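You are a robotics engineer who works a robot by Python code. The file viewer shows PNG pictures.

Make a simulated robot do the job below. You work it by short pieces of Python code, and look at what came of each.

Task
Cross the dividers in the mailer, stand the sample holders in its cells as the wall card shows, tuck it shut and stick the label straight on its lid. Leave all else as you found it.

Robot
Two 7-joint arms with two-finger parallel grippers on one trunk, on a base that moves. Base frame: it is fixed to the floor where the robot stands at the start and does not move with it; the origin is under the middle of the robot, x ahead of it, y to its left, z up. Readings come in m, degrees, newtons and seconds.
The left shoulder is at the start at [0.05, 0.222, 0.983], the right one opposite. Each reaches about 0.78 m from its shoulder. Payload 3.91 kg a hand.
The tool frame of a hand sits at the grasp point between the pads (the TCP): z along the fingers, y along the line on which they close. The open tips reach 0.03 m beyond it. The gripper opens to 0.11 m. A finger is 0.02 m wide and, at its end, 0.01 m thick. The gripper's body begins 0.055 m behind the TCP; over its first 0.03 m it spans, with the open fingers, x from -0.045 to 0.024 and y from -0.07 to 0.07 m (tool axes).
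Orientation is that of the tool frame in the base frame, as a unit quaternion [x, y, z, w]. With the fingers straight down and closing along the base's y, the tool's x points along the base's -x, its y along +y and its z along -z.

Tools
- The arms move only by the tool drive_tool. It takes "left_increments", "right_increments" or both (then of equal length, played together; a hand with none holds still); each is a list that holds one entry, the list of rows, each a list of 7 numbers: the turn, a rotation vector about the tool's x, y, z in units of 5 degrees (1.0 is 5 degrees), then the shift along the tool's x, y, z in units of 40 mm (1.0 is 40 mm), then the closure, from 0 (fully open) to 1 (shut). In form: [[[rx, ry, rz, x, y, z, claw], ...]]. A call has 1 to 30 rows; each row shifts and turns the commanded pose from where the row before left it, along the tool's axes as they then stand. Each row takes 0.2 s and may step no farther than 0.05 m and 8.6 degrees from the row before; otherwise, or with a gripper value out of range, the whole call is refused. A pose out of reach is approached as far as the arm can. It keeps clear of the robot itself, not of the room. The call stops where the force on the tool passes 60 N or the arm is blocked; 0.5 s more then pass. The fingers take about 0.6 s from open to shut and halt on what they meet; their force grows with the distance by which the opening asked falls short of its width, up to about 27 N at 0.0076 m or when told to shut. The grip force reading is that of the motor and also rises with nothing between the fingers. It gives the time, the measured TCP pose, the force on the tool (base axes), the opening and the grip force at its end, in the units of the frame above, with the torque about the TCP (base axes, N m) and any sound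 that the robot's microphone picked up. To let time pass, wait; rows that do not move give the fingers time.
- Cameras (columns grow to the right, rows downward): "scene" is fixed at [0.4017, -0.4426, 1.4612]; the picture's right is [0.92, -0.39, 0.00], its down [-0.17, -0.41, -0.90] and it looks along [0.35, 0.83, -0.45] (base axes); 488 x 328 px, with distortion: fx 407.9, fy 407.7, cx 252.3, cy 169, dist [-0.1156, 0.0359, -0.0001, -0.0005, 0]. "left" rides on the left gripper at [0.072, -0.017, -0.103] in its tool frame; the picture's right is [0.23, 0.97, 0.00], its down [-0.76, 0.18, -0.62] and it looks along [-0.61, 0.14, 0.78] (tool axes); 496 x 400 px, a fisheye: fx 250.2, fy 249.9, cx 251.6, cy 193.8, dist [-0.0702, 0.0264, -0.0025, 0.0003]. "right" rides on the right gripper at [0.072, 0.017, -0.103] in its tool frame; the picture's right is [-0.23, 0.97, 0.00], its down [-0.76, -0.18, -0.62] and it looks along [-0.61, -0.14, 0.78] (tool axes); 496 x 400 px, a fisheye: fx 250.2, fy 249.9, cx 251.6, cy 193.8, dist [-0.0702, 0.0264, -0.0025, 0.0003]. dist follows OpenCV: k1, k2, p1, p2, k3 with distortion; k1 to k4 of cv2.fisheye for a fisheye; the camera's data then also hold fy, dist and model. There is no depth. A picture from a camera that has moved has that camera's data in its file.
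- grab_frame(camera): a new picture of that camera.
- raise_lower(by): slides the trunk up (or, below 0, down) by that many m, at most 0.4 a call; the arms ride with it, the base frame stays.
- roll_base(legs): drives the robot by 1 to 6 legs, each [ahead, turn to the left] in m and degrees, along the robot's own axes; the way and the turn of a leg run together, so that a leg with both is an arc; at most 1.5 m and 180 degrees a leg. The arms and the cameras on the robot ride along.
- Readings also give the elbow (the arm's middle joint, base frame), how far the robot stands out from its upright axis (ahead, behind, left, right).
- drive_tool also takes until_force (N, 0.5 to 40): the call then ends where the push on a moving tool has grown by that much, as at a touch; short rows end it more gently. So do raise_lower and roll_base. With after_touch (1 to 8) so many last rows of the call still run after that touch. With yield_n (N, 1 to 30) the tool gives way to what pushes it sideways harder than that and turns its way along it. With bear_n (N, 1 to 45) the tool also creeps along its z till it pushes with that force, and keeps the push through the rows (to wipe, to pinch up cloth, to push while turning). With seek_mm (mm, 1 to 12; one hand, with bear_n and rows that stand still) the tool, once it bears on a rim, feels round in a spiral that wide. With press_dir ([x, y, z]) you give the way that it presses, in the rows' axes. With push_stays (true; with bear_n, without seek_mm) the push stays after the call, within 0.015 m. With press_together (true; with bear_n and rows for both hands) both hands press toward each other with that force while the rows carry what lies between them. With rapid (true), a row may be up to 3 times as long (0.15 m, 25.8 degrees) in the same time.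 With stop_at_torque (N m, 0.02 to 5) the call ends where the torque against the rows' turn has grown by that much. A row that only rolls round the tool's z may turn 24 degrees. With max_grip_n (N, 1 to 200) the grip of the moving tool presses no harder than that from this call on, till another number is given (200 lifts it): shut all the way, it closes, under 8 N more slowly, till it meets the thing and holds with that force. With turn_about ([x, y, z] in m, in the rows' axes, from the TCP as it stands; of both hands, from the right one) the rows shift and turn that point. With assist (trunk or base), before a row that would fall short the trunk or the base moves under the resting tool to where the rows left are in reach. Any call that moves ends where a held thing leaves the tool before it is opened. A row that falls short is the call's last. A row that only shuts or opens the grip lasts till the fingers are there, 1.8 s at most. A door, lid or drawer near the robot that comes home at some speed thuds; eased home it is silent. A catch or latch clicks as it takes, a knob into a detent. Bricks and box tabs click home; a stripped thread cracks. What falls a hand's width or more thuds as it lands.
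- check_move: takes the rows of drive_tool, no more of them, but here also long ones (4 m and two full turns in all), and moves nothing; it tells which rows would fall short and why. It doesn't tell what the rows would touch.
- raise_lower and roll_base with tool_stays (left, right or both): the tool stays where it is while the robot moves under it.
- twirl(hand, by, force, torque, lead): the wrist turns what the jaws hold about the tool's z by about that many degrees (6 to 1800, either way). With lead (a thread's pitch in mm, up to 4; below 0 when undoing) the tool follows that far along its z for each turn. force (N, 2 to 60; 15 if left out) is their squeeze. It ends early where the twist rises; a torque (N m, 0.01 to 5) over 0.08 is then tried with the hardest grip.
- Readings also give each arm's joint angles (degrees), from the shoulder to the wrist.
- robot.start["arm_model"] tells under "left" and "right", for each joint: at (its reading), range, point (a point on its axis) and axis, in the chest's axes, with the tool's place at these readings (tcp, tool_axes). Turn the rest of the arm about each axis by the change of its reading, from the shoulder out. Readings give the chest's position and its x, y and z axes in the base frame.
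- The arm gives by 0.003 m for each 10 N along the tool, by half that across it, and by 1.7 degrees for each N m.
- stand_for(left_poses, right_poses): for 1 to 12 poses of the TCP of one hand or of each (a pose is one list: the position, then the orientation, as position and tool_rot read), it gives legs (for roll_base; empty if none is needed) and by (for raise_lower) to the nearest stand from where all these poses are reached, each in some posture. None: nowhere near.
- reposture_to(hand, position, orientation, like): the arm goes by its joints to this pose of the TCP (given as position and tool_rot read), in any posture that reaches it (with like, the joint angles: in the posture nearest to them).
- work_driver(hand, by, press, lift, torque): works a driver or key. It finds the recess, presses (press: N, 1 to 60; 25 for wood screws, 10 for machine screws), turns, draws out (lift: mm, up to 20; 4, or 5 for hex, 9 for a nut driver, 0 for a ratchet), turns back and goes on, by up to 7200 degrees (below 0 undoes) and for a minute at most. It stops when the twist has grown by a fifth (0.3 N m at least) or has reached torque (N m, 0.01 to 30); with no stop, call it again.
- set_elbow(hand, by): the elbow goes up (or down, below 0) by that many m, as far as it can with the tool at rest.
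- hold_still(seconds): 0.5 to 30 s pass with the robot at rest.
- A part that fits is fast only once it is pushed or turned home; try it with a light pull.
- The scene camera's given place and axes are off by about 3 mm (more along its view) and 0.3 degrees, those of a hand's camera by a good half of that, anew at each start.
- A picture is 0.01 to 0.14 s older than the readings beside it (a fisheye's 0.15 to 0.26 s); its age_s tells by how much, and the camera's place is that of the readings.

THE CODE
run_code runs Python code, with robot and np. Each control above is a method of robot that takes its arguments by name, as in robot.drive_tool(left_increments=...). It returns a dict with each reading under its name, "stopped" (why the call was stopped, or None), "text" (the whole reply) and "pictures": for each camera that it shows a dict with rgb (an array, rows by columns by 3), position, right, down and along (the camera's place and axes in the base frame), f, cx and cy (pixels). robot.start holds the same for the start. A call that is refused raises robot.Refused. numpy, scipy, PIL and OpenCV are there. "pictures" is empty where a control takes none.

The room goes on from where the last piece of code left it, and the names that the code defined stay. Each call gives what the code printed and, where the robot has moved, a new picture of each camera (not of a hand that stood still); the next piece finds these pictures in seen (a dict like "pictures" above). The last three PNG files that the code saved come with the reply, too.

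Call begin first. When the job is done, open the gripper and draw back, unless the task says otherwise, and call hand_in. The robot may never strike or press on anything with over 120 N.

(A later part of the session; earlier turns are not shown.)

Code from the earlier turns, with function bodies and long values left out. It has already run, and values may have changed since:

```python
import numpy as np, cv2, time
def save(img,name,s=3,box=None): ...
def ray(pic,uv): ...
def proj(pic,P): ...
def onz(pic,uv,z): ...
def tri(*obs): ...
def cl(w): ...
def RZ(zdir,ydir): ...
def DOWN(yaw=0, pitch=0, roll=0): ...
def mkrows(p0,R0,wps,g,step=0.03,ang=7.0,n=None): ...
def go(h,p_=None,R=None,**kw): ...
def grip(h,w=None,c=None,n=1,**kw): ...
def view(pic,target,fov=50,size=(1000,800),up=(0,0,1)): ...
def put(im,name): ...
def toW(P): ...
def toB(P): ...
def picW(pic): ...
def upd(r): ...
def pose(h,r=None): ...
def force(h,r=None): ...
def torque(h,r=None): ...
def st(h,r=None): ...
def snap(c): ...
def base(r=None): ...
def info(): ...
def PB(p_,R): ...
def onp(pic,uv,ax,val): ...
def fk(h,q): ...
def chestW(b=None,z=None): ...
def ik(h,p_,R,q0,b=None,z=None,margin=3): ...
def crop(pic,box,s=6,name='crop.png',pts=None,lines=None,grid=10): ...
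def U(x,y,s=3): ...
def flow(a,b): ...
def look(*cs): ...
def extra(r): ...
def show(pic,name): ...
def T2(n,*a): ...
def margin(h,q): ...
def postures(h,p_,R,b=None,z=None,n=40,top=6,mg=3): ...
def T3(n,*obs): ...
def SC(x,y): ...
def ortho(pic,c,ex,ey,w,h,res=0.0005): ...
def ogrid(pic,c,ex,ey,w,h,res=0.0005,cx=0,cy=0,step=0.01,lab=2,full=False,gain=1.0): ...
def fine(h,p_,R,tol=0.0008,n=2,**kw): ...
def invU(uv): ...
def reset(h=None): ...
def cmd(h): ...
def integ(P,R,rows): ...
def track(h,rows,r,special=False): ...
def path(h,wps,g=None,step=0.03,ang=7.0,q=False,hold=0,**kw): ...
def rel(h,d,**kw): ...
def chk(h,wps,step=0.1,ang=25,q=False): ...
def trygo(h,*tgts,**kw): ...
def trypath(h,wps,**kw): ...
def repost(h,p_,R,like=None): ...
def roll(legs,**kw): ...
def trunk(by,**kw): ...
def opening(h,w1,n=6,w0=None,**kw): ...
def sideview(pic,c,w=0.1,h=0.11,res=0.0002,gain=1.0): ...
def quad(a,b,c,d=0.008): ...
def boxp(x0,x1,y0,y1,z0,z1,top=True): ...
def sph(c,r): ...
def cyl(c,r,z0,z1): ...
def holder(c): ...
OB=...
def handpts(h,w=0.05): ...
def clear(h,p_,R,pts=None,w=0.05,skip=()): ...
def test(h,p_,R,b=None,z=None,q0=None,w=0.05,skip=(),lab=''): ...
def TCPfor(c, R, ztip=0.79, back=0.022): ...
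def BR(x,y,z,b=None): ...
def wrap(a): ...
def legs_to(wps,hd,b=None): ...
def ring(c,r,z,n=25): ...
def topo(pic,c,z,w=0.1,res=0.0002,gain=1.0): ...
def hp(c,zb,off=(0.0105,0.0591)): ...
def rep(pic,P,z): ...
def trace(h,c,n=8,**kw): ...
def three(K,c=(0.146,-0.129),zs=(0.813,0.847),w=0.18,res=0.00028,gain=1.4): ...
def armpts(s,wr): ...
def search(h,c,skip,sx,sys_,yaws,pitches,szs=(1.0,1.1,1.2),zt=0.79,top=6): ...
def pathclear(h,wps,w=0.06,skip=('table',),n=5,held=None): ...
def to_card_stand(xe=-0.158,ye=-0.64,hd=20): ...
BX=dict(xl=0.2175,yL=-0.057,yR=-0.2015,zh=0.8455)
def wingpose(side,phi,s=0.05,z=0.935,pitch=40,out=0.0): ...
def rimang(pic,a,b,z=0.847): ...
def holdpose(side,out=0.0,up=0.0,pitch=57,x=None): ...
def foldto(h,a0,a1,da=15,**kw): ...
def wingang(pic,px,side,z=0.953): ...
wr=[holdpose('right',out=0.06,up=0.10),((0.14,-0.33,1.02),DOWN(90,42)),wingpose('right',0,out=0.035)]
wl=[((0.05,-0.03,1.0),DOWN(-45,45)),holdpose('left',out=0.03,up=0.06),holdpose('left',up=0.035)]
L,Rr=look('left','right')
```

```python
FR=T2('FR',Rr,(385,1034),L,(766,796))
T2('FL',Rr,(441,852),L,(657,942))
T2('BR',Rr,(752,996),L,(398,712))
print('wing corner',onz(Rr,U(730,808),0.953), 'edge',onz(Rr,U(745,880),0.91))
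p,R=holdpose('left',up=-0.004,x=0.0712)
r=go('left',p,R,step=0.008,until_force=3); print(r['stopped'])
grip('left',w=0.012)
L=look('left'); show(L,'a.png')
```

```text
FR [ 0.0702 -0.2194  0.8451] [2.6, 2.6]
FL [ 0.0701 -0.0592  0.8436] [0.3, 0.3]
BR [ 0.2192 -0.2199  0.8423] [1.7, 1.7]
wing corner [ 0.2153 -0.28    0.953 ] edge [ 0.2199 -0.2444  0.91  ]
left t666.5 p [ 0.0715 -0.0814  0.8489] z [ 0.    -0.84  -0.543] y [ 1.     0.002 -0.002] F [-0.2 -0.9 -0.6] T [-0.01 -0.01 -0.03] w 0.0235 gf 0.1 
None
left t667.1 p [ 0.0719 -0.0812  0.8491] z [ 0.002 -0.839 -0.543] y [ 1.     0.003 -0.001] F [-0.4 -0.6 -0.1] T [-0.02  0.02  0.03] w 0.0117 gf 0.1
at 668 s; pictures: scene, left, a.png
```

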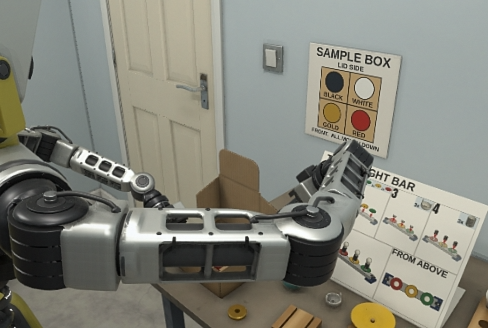

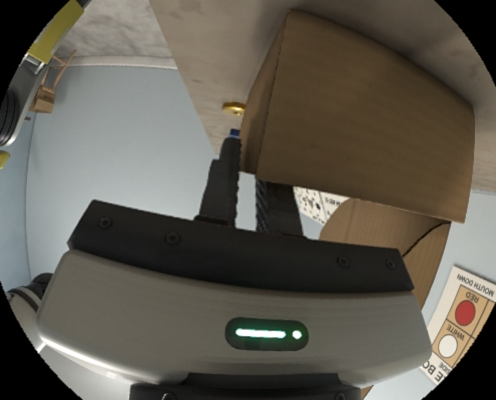

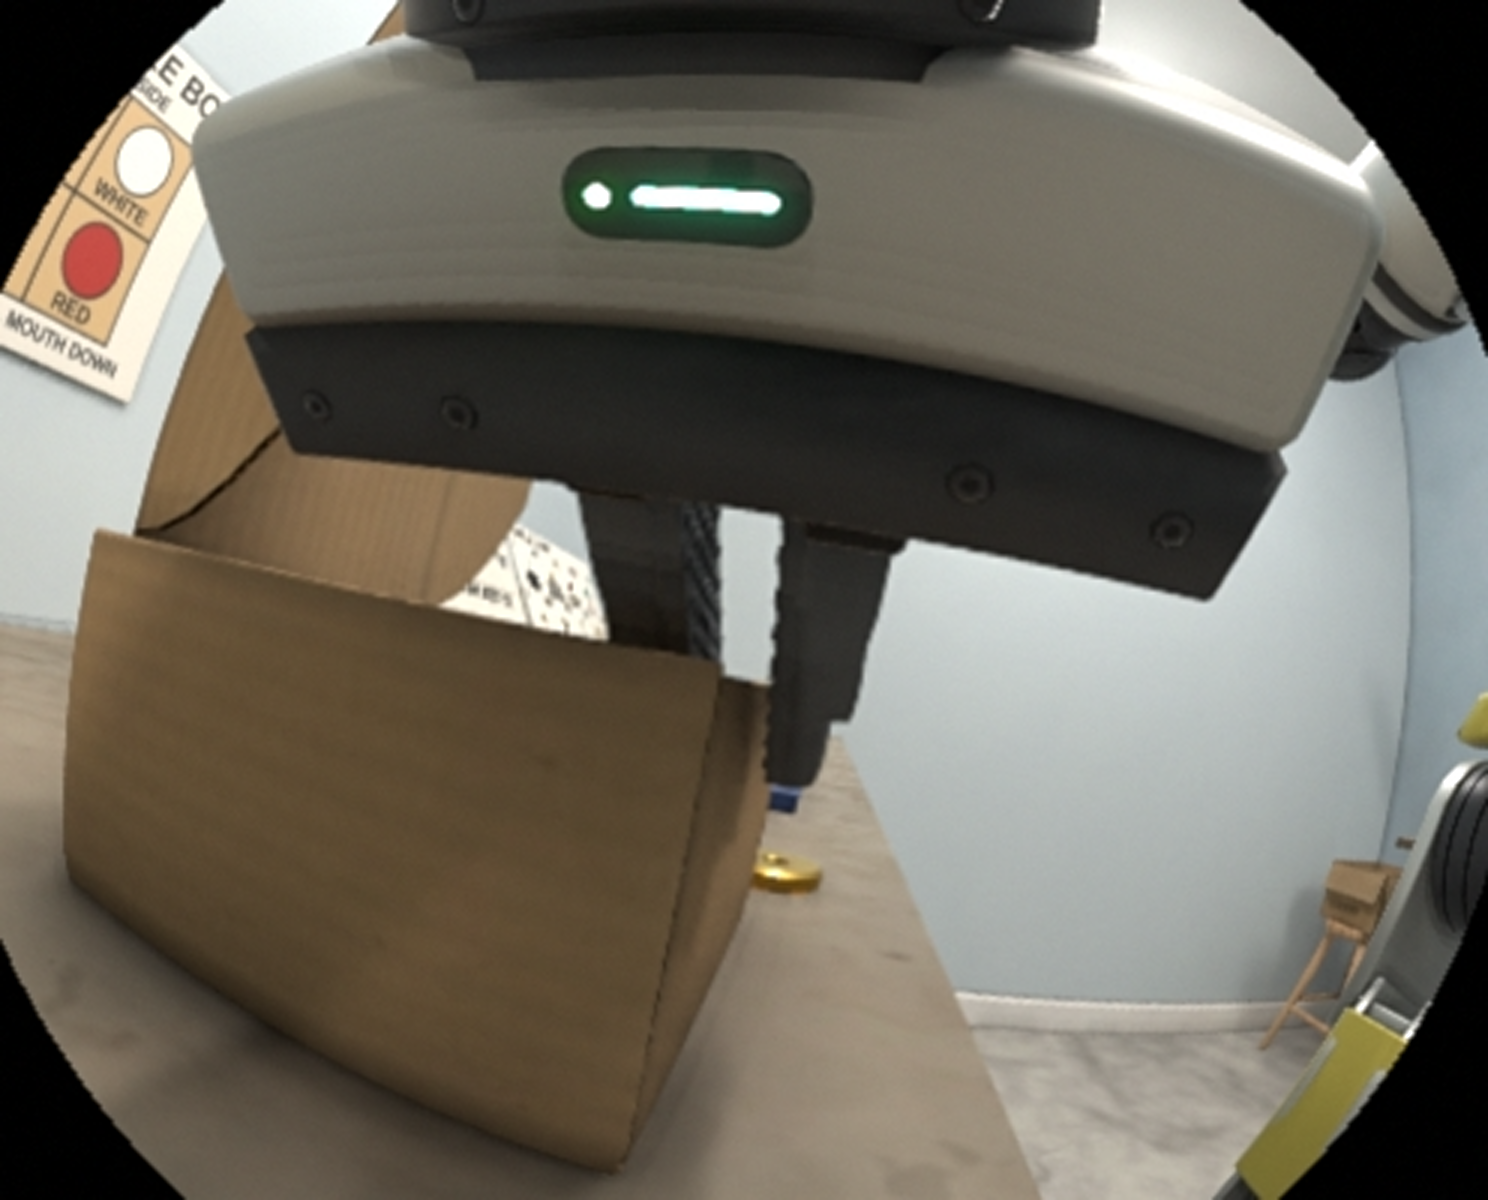

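```python
grip('left',c=1.0,max_grip_n=22)
r=go('right',*wingpose('right',0),step=0.008,until_force=3); print(r['stopped'])
grip('right',w=0.014,max_grip_n=12,n=2)
Rr=look('right'); show(Rr,'b.png')
```

```text
left t668.2 p [ 0.0717 -0.0814  0.8492] z [-0.    -0.841 -0.541] y [ 1.  0. -0.] F [ 0.7 -0.5 -0.2] T [ 0.02 -0.04 -0.08] w 0.0027 gf 26.8 
right t670.9 p [ 0.2169 -0.2765  0.9583] z [ 0.001  0.643 -0.766] y [-1.    -0.001 -0.002] F [-0.3 -0.6 -0.5] T [0. 0. 0.] w 0.0339 gf 0.1 
None
right t672.0 p [ 0.2168 -0.2764  0.9581] z [ 0.001  0.643 -0.766] y [-1.    -0.001 -0.002] F [0.2 0.2 1.4] T [-0.   -0.01  0.03] w 0.0137 gf 0.2
at 673 s; pictures: scene, right, left, b.png
```

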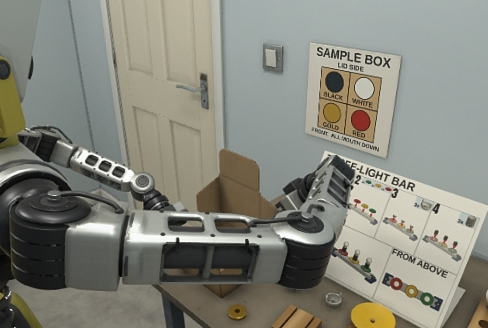

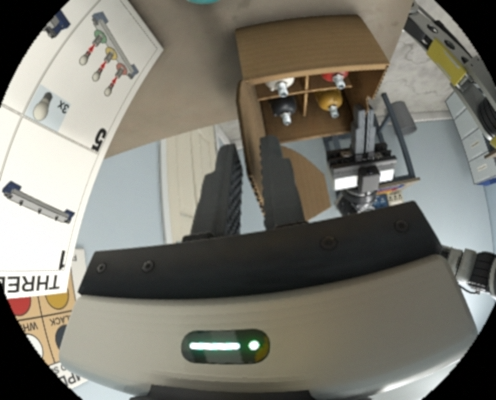

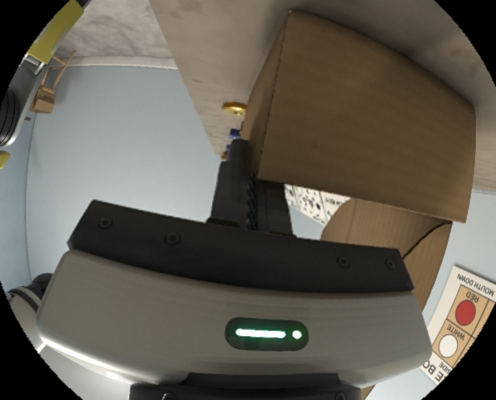

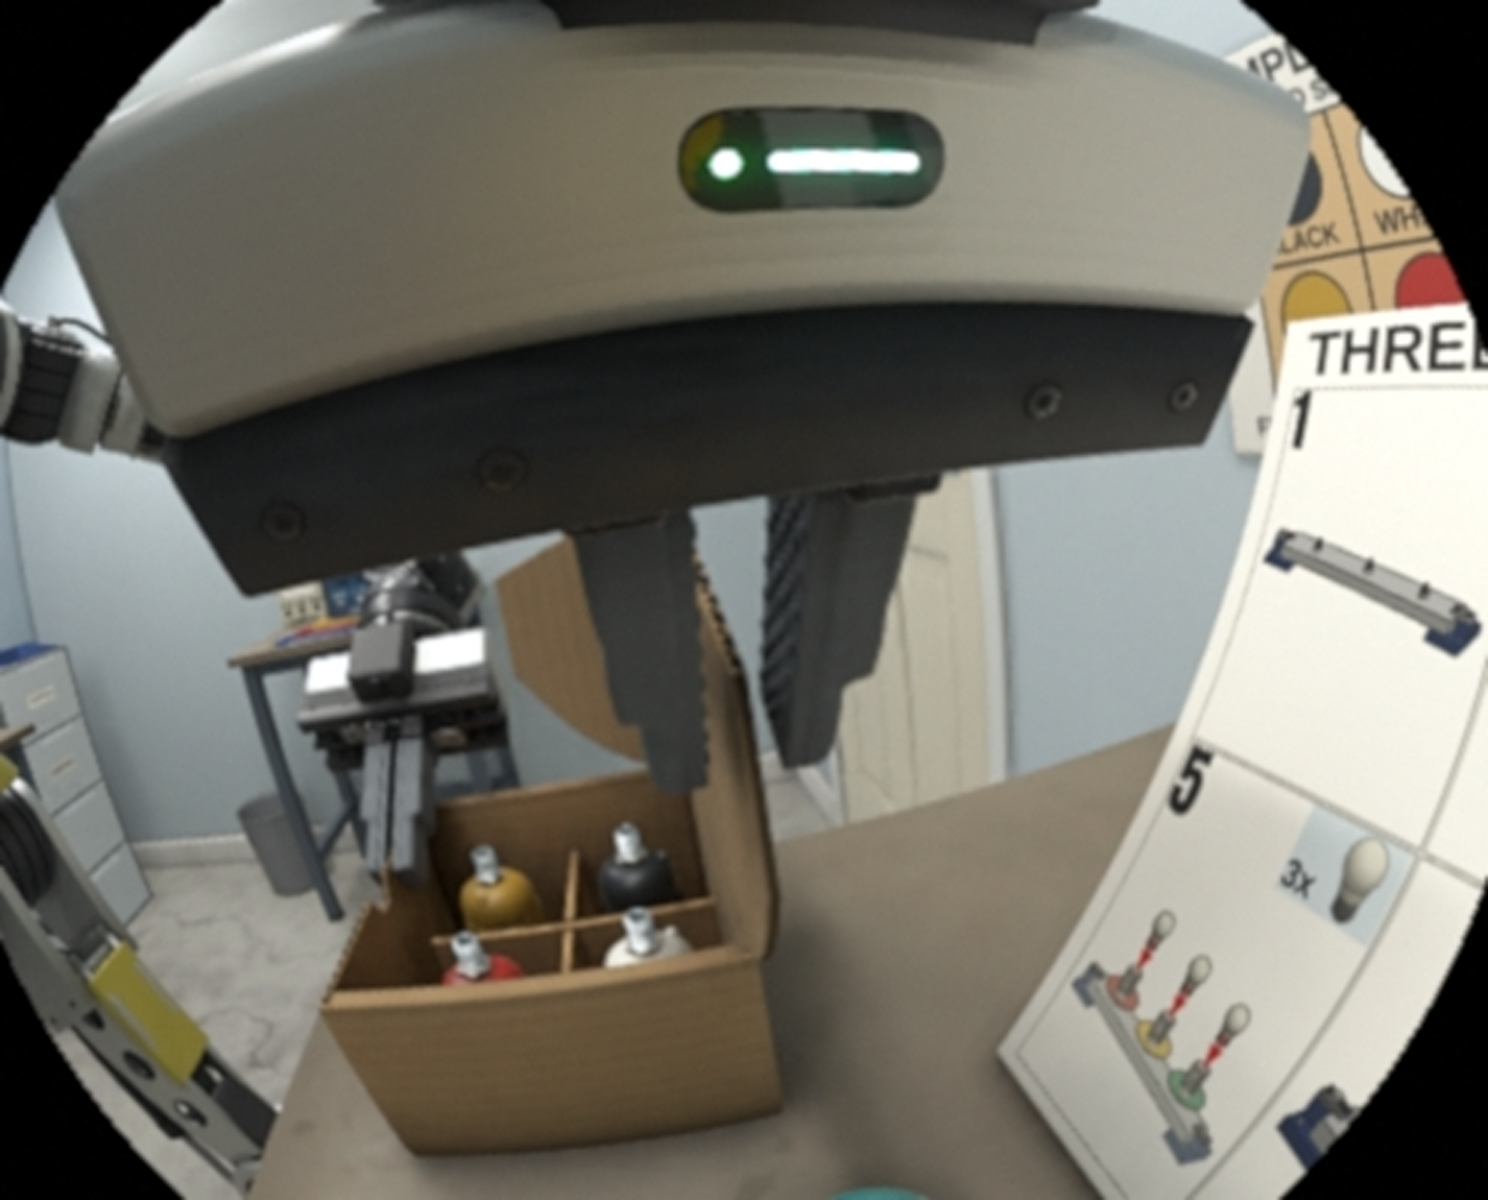

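```python
grip('right',c=1.0,max_grip_n=5)
upd(robot.hold_still(seconds=0.8)); st('right')
a=foldto('right',0,118,da=15)
if a==118:
    upd(robot.hold_still(seconds=1.0))
    path('right',[wingpose('right',a) for a in (110,102,94,87)],ang=4)
    opening('right',0.05,n=4,max_grip_n=12)
Rr,Sc=look('right','scene')
show(Rr,'b.png'); save(Sc['rgb'][100:280,130:310],'c.png',5)
```

```text
right t673.5 p [ 0.2168 -0.2764  0.9582] z [ 0.002  0.642 -0.767] y [-1.    -0.002 -0.004] F [-0.  -0.3 -0.1] T [-0.04 -0.02  0.  ] w 0.0023 gf 22.0 
right t674.3 p [ 0.2168 -0.2764  0.9582] z [ 0.002  0.642 -0.767] y [-1.    -0.002 -0.004] F [-0.5 -0.8  0. ] T [ 0.01 -0.01 -0.01] w 0.0026 gf 6.9 
15 right t675.7 p [ 0.1989 -0.2738  0.9588] z [ 0.165  0.624 -0.764] y [-0.967  0.257  0.001] F [ 0.7 -1.9 -0.4] T [ 0.03 -0.    0.06] w 0.0026 gf 6.4 
       other F [0.1 0.4 1.5]
30 right t677.0 p [ 0.1822 -0.2669  0.9577] z [ 0.319  0.557 -0.767] y [-0.869  0.495 -0.001] F [-1.1 -0.9  1.4] T [0.02 0.02 0.09] w 0.003 gf 5.6 
       other F [ 1.2  0.8 -1. ]
44 right t678.3 p [ 0.1678 -0.257   0.9572] z [ 0.448  0.459 -0.767] y [-0.717  0.697 -0.002] F [-0.3  0.3  0.2] T [0.04 0.08 0.13] w 0.0033 gf 5.7 
       other F [0.3 1.1 0.1]
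59 right t679.6 p [ 0.1565 -0.2423  0.9584] z [ 0.545  0.334 -0.769] y [-0.52   0.854  0.002] F [-0.8 -0.2  0. ] T [0.02 0.1  0.12] w 0.0033 gf 5.2 
       other F [ 0.3 -1.5 -0.1]
74 right t680.9 p [ 0.1498 -0.2262  0.9586] z [ 0.618  0.184 -0.764] y [-0.281  0.96   0.003] F [-1.3  0.1  2.9] T [0.03 0.07 0.14] w 0.0033 gf 5.9 
       other F [ 1.6 -0.1 -0.3]
88 right t682.4 p [ 0.1458 -0.2082  0.9587] z [ 0.646  0.019 -0.763] y [-0.029  1.     0.001] F [-2.5  1.2  2.2] T [0.09 0.01 0.19] w 0.0033 gf 6.6 
       other F [ 1.8 -0.3 -0.3]
103 right t683.7 p [ 0.1495 -0.192   0.9575] z [ 0.629 -0.145 -0.764] y [0.229 0.973 0.004] F [-0.2  1.2  2.1] T [ 0.01 -0.11  0.18] w 0.0035 gf 5.4 
       other F [ 1.2 -0.4  0.1]
118 right t685.0 p [ 0.1556 -0.1741  0.9581] z [ 0.571 -0.3   -0.764] y [0.47  0.883 0.004] F [-0.1  1.5  2.4] T [ 0.03 -0.11  0.21] w 0.0039 gf 6.0 
       other F [ 2.4 -1.4 -0.1]
right t687.9 p [ 0.1473 -0.2111  0.9574] z [ 0.641  0.034 -0.767] y [-0.049  0.999  0.004] F [ 0.8  0.8 -0.9] T [ 0.04 -0.04  0.15] w 0.003 gf 4.4 
right t689.7 p [ 0.1479 -0.2117  0.9571] z [ 0.641  0.033 -0.767] y [-0.049  0.999  0.002] F [0.  0.3 0.3] T [-0.   -0.01 -0.01] w 0.0502 gf 0.0
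at 690 s; pictures: scene, right, b.png, c.png
```

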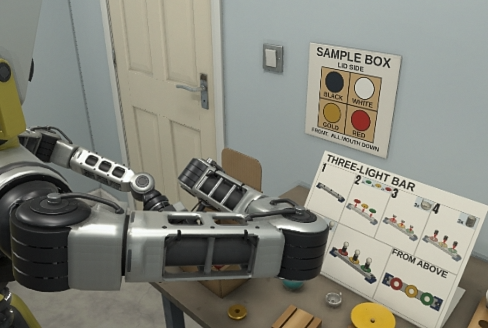

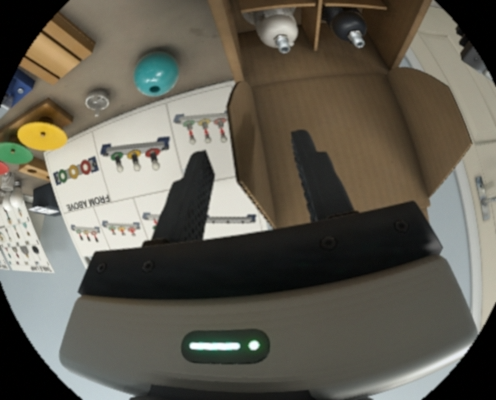

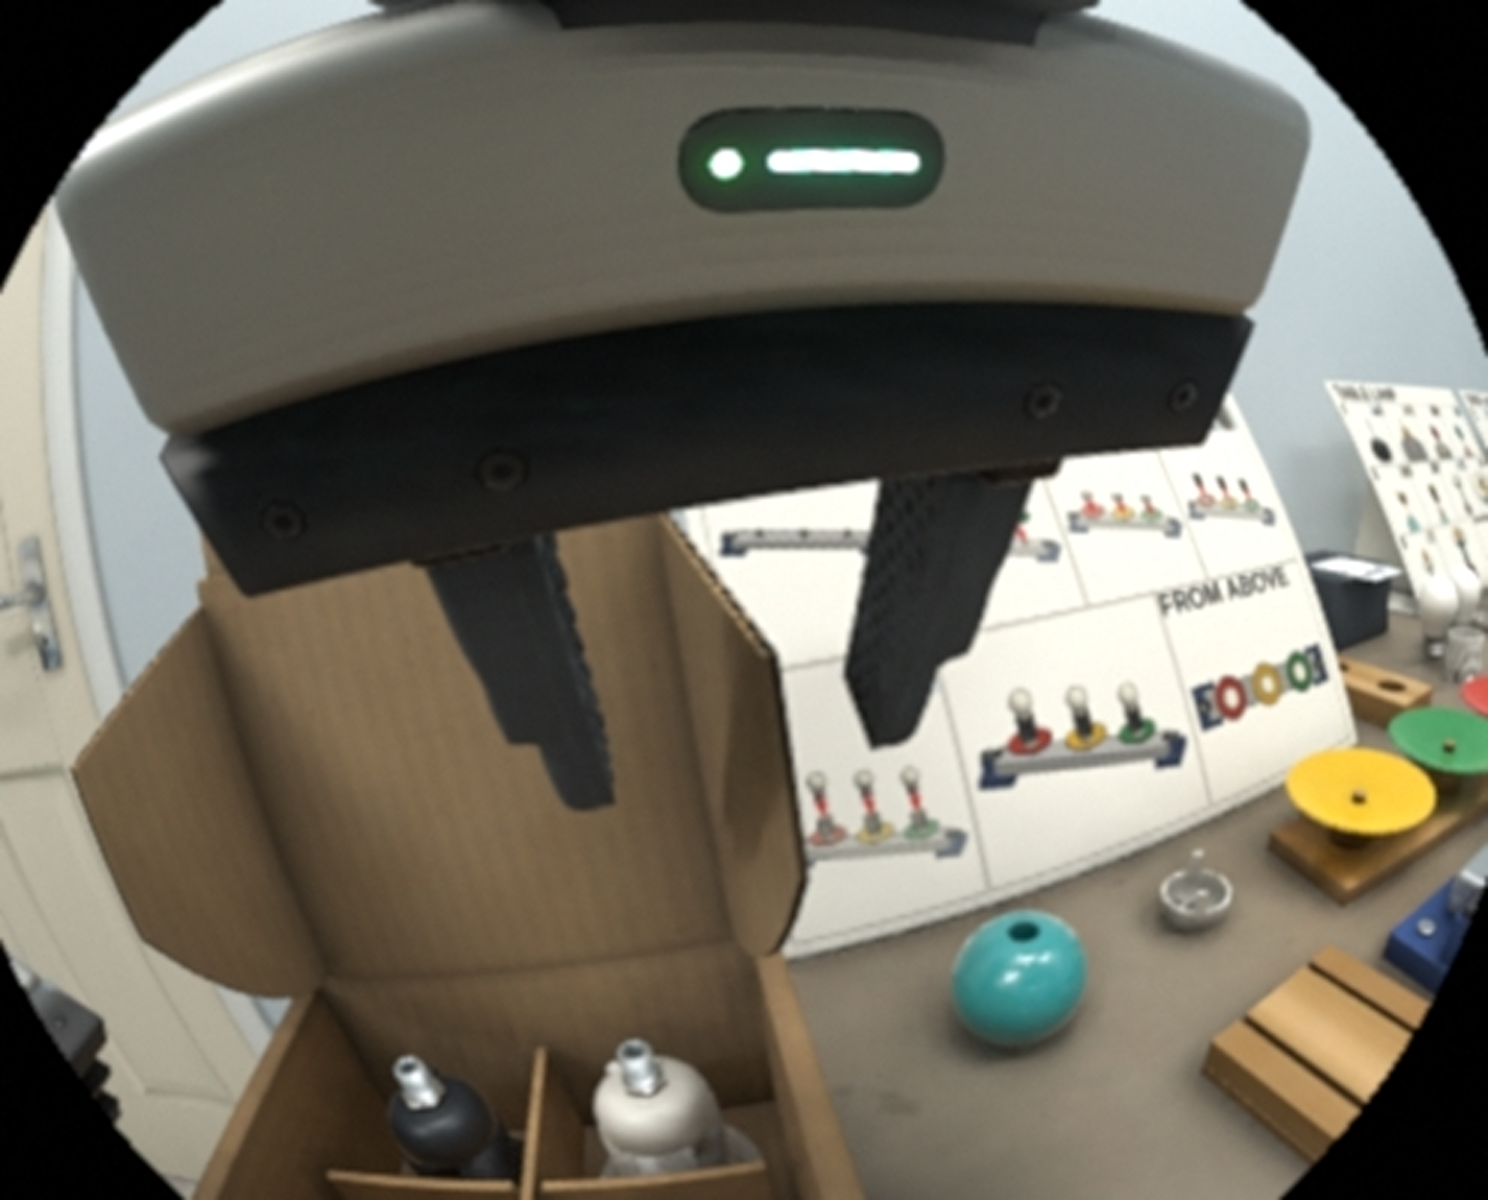

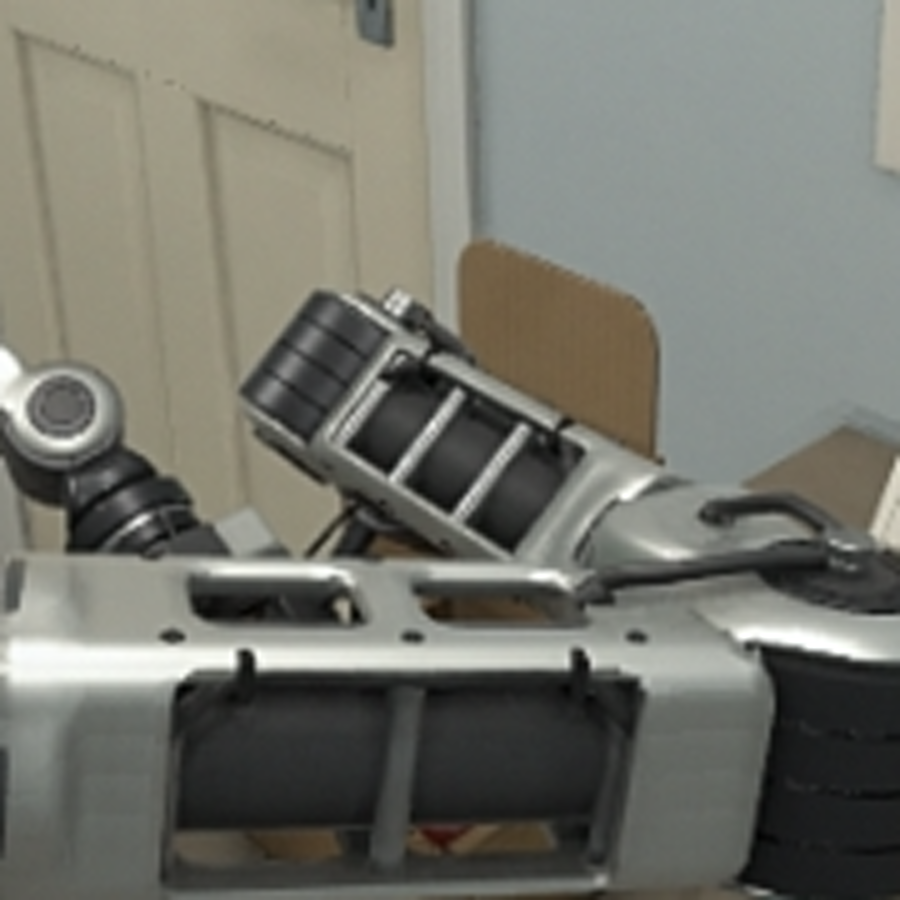

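```python
wingang(Rr,(772,657),'right'); wingang(Rr,(76,770),'left')
R0_=Rr
go('right',*wingpose('right',87,out=0.06),step=0.02)
R1_=look('right')
trygo('right',((0.09,-0.25,1.07),DOWN(30,52)),step=0.025)
R2_=look('right')
show(R1_,'a.png'); show(R2_,'b.png')
```

```text
corner [ 0.1559 -0.2192  0.953 ] r 0.0614 ang 78.5
corner [ 0.1525 -0.0513  0.953 ] r 0.0642 ang 81.8
right t691.5 p [ 0.1085 -0.2123  1.0036] z [ 0.641  0.032 -0.767] y [-0.047  0.999  0.002] F [ 0.  -0.4 -0.7] T [-0.02  0.01  0.02] w 0.0502 gf 0.1 
right t693.4 p [ 0.0901 -0.2505  1.0698] z [ 0.682  0.392 -0.617] y [-0.499  0.867 -0.001] F [-0.4  0.3  0. ] T [ 0.01 -0.01  0.  ] w 0.0502 gf 0.1
at 694 s; pictures: scene, right, a.png, b.png
```

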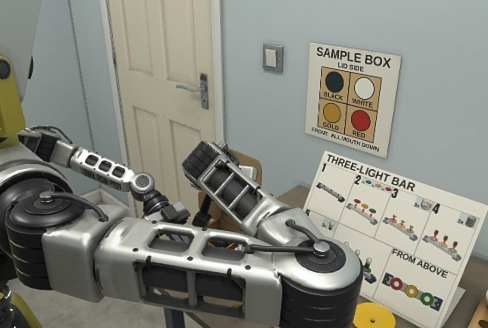

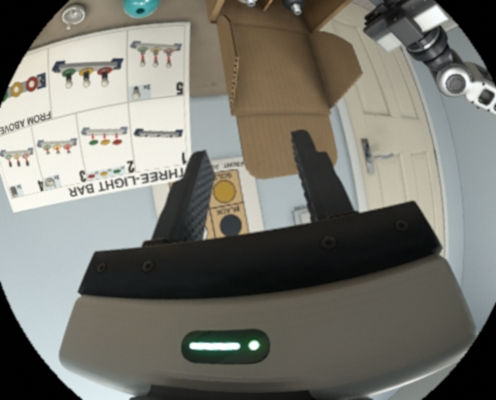

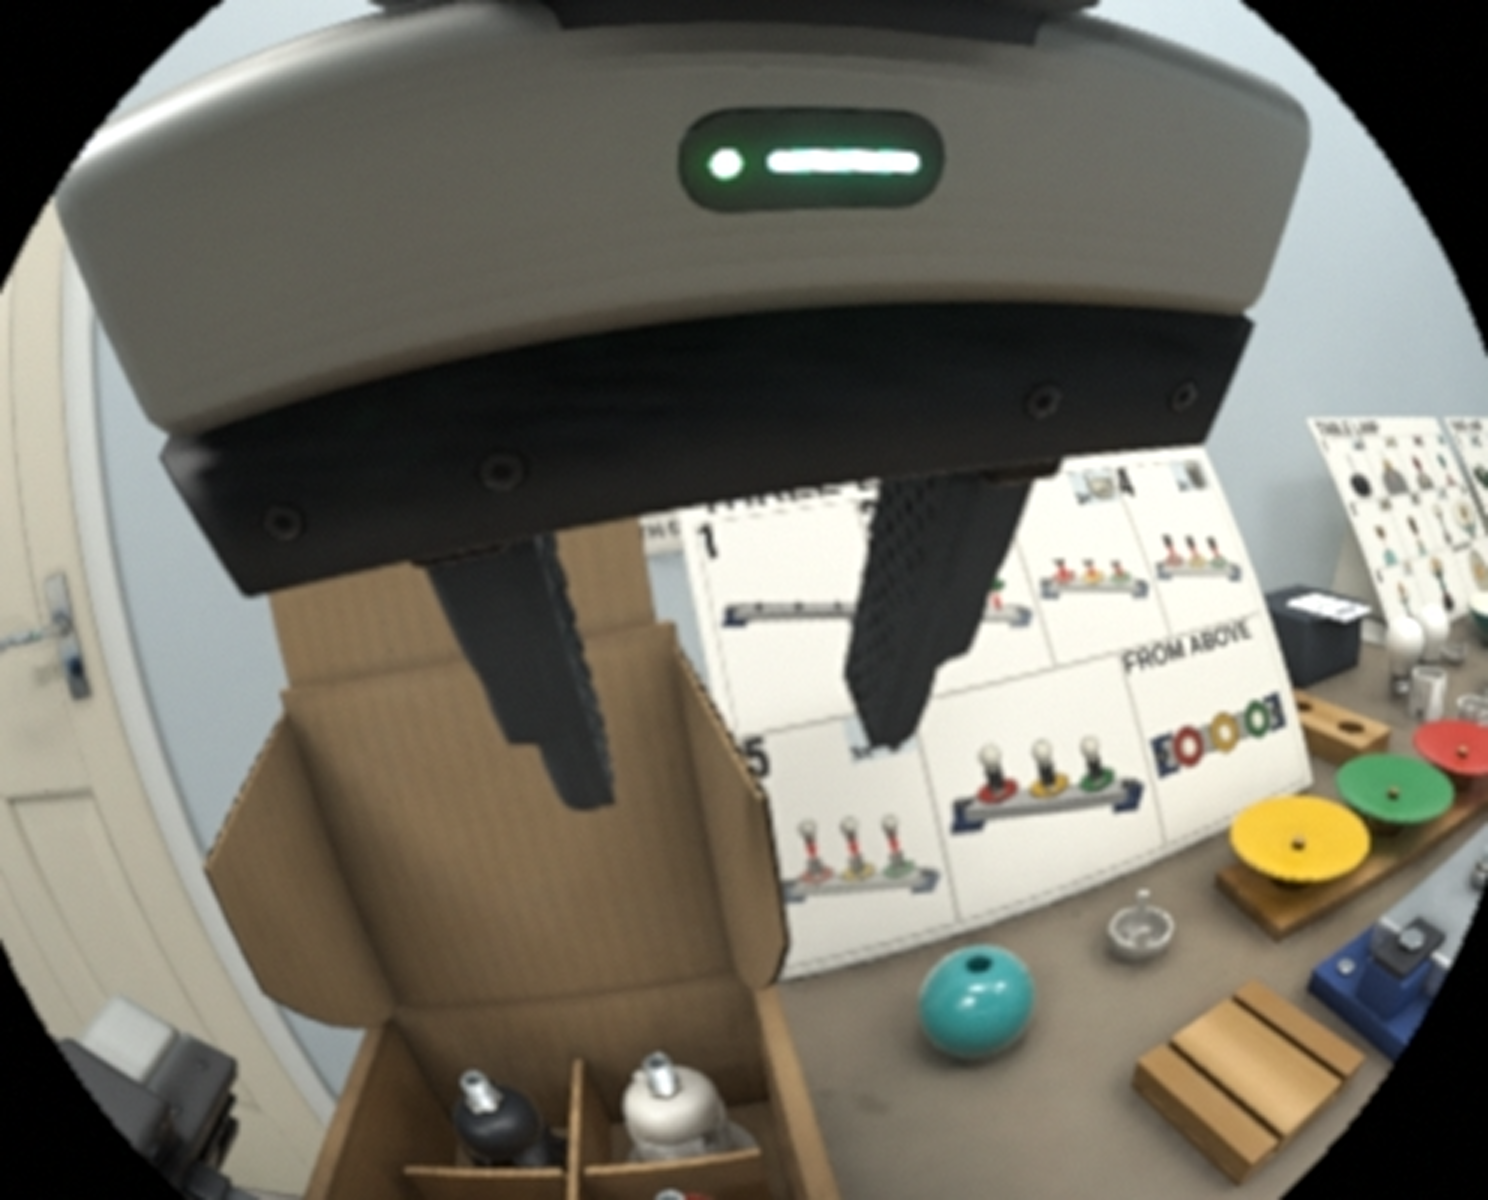

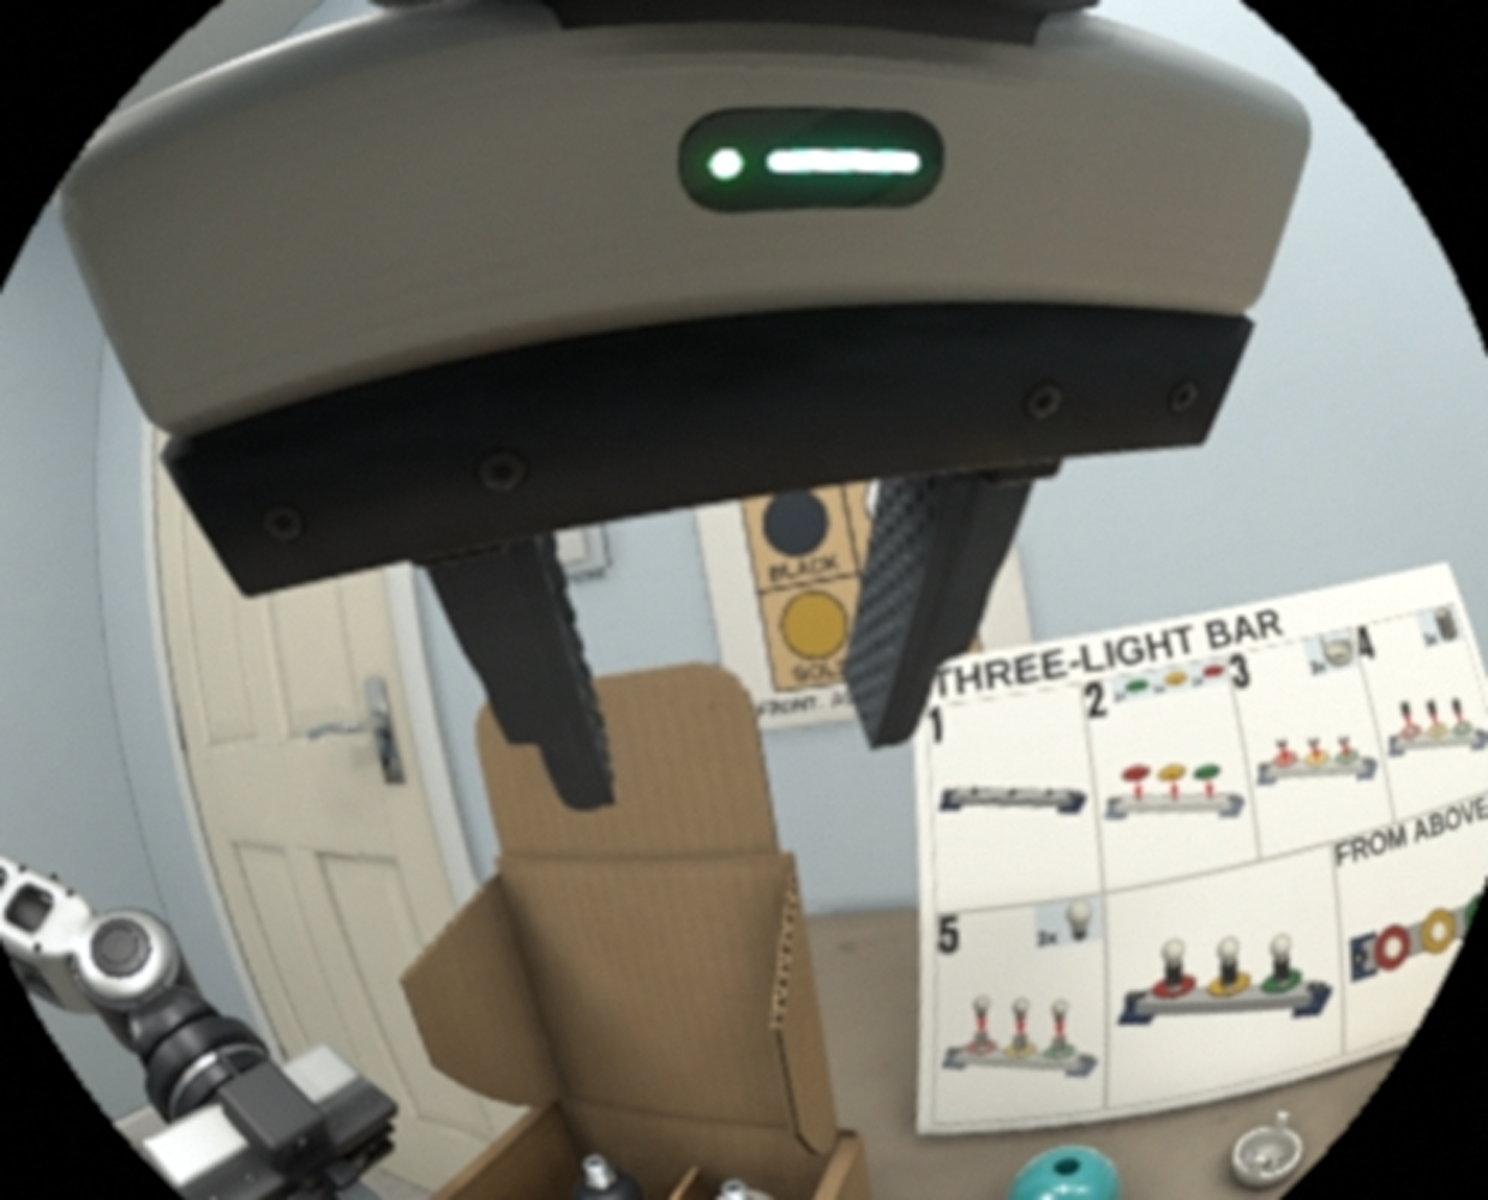

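```python
wr_=T2('wingR',R0_,(772,657),R1_,(763,797),R2_,(776,1026))
wl_=T2('wingL',R0_,(76,770),R1_,(208,868),R2_,(403,980))
cr=T2('lidTR',R1_,(673,622),R2_,(793,853))
cl_=T2('lidTL',R0_,(201,581),R1_,(282,690),R2_,(497,855))
T2('wingR low',R0_,(804,880),R1_,(786,945),R2_,(800,1145))
T2('wingL low',R0_,(143,937),R1_,(270,995),R2_,(436,1066))
T2('black',R0_,(406,1066),R1_,(473,1079),R2_,(596,1163))
T2('white',R0_,(633,1049),R1_,(656,1061),R2_,(733,1186))
print(np.degrees(np.arctan2(cr[0]-wr_[0],-(wr_[1]-cr[1]))),np.degrees(np.arctan2(cl_[0]-wl_[0],(wl_[1]-cl_[1]))))
put(three(R1_,c=(0.143,-0.133),zs=(0.813,0.8445),w=0.2,res=0.0003),'c.png')
```

```text
wingR [ 0.1488 -0.2185  0.9544] [0.6, 0.4, 0.3]
wingL [ 0.1463 -0.059   0.954 ] [0.9, 0.5, 1.0]
lidTR [ 0.2224 -0.2057  0.9847] [0.4, 0.4]
lidTL [ 0.222  -0.0617  0.9856] [1.1, 0.7, 1.0]
wingR low [ 0.1468 -0.2191  0.9073] [2.1, 1.1, 3.2]
wingL low [ 0.1444 -0.0604  0.9102] [1.6, 1.4, 1.2]
black [ 0.1842 -0.096   0.8318] [1.8, 0.9, 0.9]
white [ 0.1814 -0.1694  0.8365] [0.8, 0.5, 0.4]
80.17516056117383 87.98384384680026
at 694 s; pictures: c.png
```

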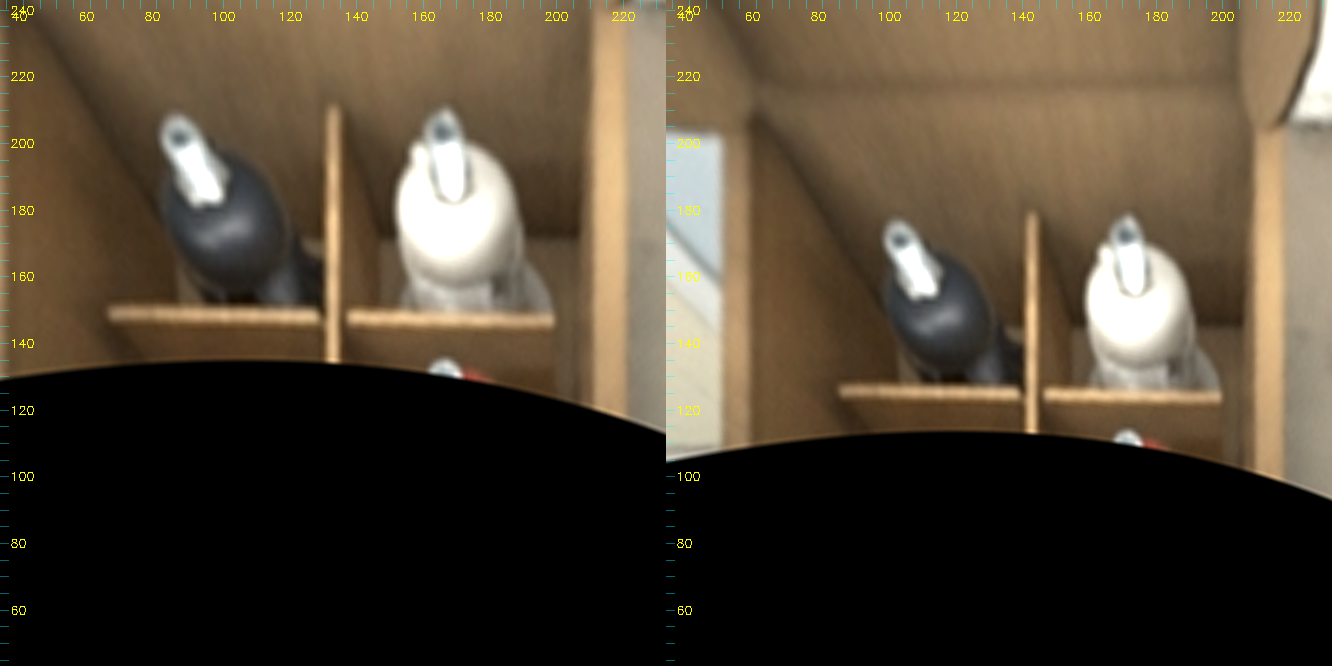

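```python
BX['xl']=0.2195
trypath('right',[wingpose('right',80,out=0.06)],step=0.025,g=cl(0.036))
r=go('right',*wingpose('right',80),step=0.01,until_force=3); print(r['stopped'])
grip('right',w=0.012,n=2)
Rr=look('right'); show(Rr,'a.png')
grip('right',c=1.0,max_grip_n=10)
upd(robot.hold_still(seconds=0.6)); st('right')
a=foldto('right',80,122,da=14)
if a==122:
    upd(robot.hold_still(seconds=1.0))
    path('right',[wingpose('right',a) for a in (114,106,97,88)],ang=4)
    opening('right',0.05,n=4,max_grip_n=12)
R0_=look('right'); show(R0_,'b.png')
```

```text
right t695.5 p [ 0.1148 -0.2251  1.0048] z [ 0.637  0.105 -0.764] y [-0.167  0.986 -0.004] F [0.5 0.1 0.2] T [-0.   -0.01 -0.01] w 0.0363 gf 0.1 
right t698.3 p [ 0.1504 -0.2192  0.957 ] z [ 0.637  0.106 -0.763] y [-0.169  0.986 -0.004] F [ 0.6 -0.3  0.3] T [ 0.03  0.01 -0.01] w 0.0363 gf 0.0 
None
right t699.9 p [ 0.1504 -0.219   0.9572] z [ 0.634  0.11  -0.765] y [-0.171  0.985  0.   ] F [ 0.4  0.4 -0.8] T [-0.01 -0.01  0.  ] w 0.0121 gf 0.0 
right t701.2 p [ 0.1499 -0.2176  0.9576] z [ 0.633  0.116 -0.766] y [-0.176  0.984  0.003] F [-0.1  1.9  0.9] T [0.02 0.05 0.12] w 0.0022 gf 26.8 
right t701.8 p [ 0.1505 -0.2196  0.9576] z [ 0.63   0.119 -0.768] y [-0.179  0.984  0.005] F [-0.3  1.4 -0.5] T [0.05 0.01 0.14] w 0.0022 gf 11.8 
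94 right t703.1 p [ 0.1497 -0.2014  0.9575] z [ 0.639 -0.039 -0.768] y [0.067 0.998 0.005] F [0.1 1.3 1.8] T [ 0.01 -0.02  0.15] w 0.0024 gf 12.0 
       other F [ 1.3 -2.5  0.4]
108 right t704.4 p [ 0.152  -0.1852  0.9583] z [ 0.61  -0.191 -0.769] y [0.3   0.954 0.001] F [-0.2  2.6  0.6] T [0.05 0.02 0.2 ] w 0.0024 gf 12.1 
       other F [ 0.7 -1.9  0.5]
122 right t705.7 p [ 0.1604 -0.1692  0.9577] z [ 0.543 -0.338 -0.769] y [ 0.527  0.85  -0.002] F [-0.3  2.8  0.4] T [-0.02  0.04  0.13] w 0.0025 gf 11.3 
       other F [ 0.5 -1.8  2.7]
right t709.2 p [ 0.1496 -0.2095  0.9591] z [ 0.638  0.024 -0.769] y [-0.037  0.999  0.   ] F [ 1.2 -0.5 -0.9] T [0.02 0.04 0.03] w 0.0026 gf 10.4 
right t710.3 p [ 0.1492 -0.2091  0.9593] z [ 0.644  0.022 -0.764] y [-0.04   0.999 -0.005] F [ 0.5 -0.   0.6] T [-0.02 -0.01  0.01] w 0.0497 gf 0.0
at 711 s; pictures: scene, right, a.png, b.png
```

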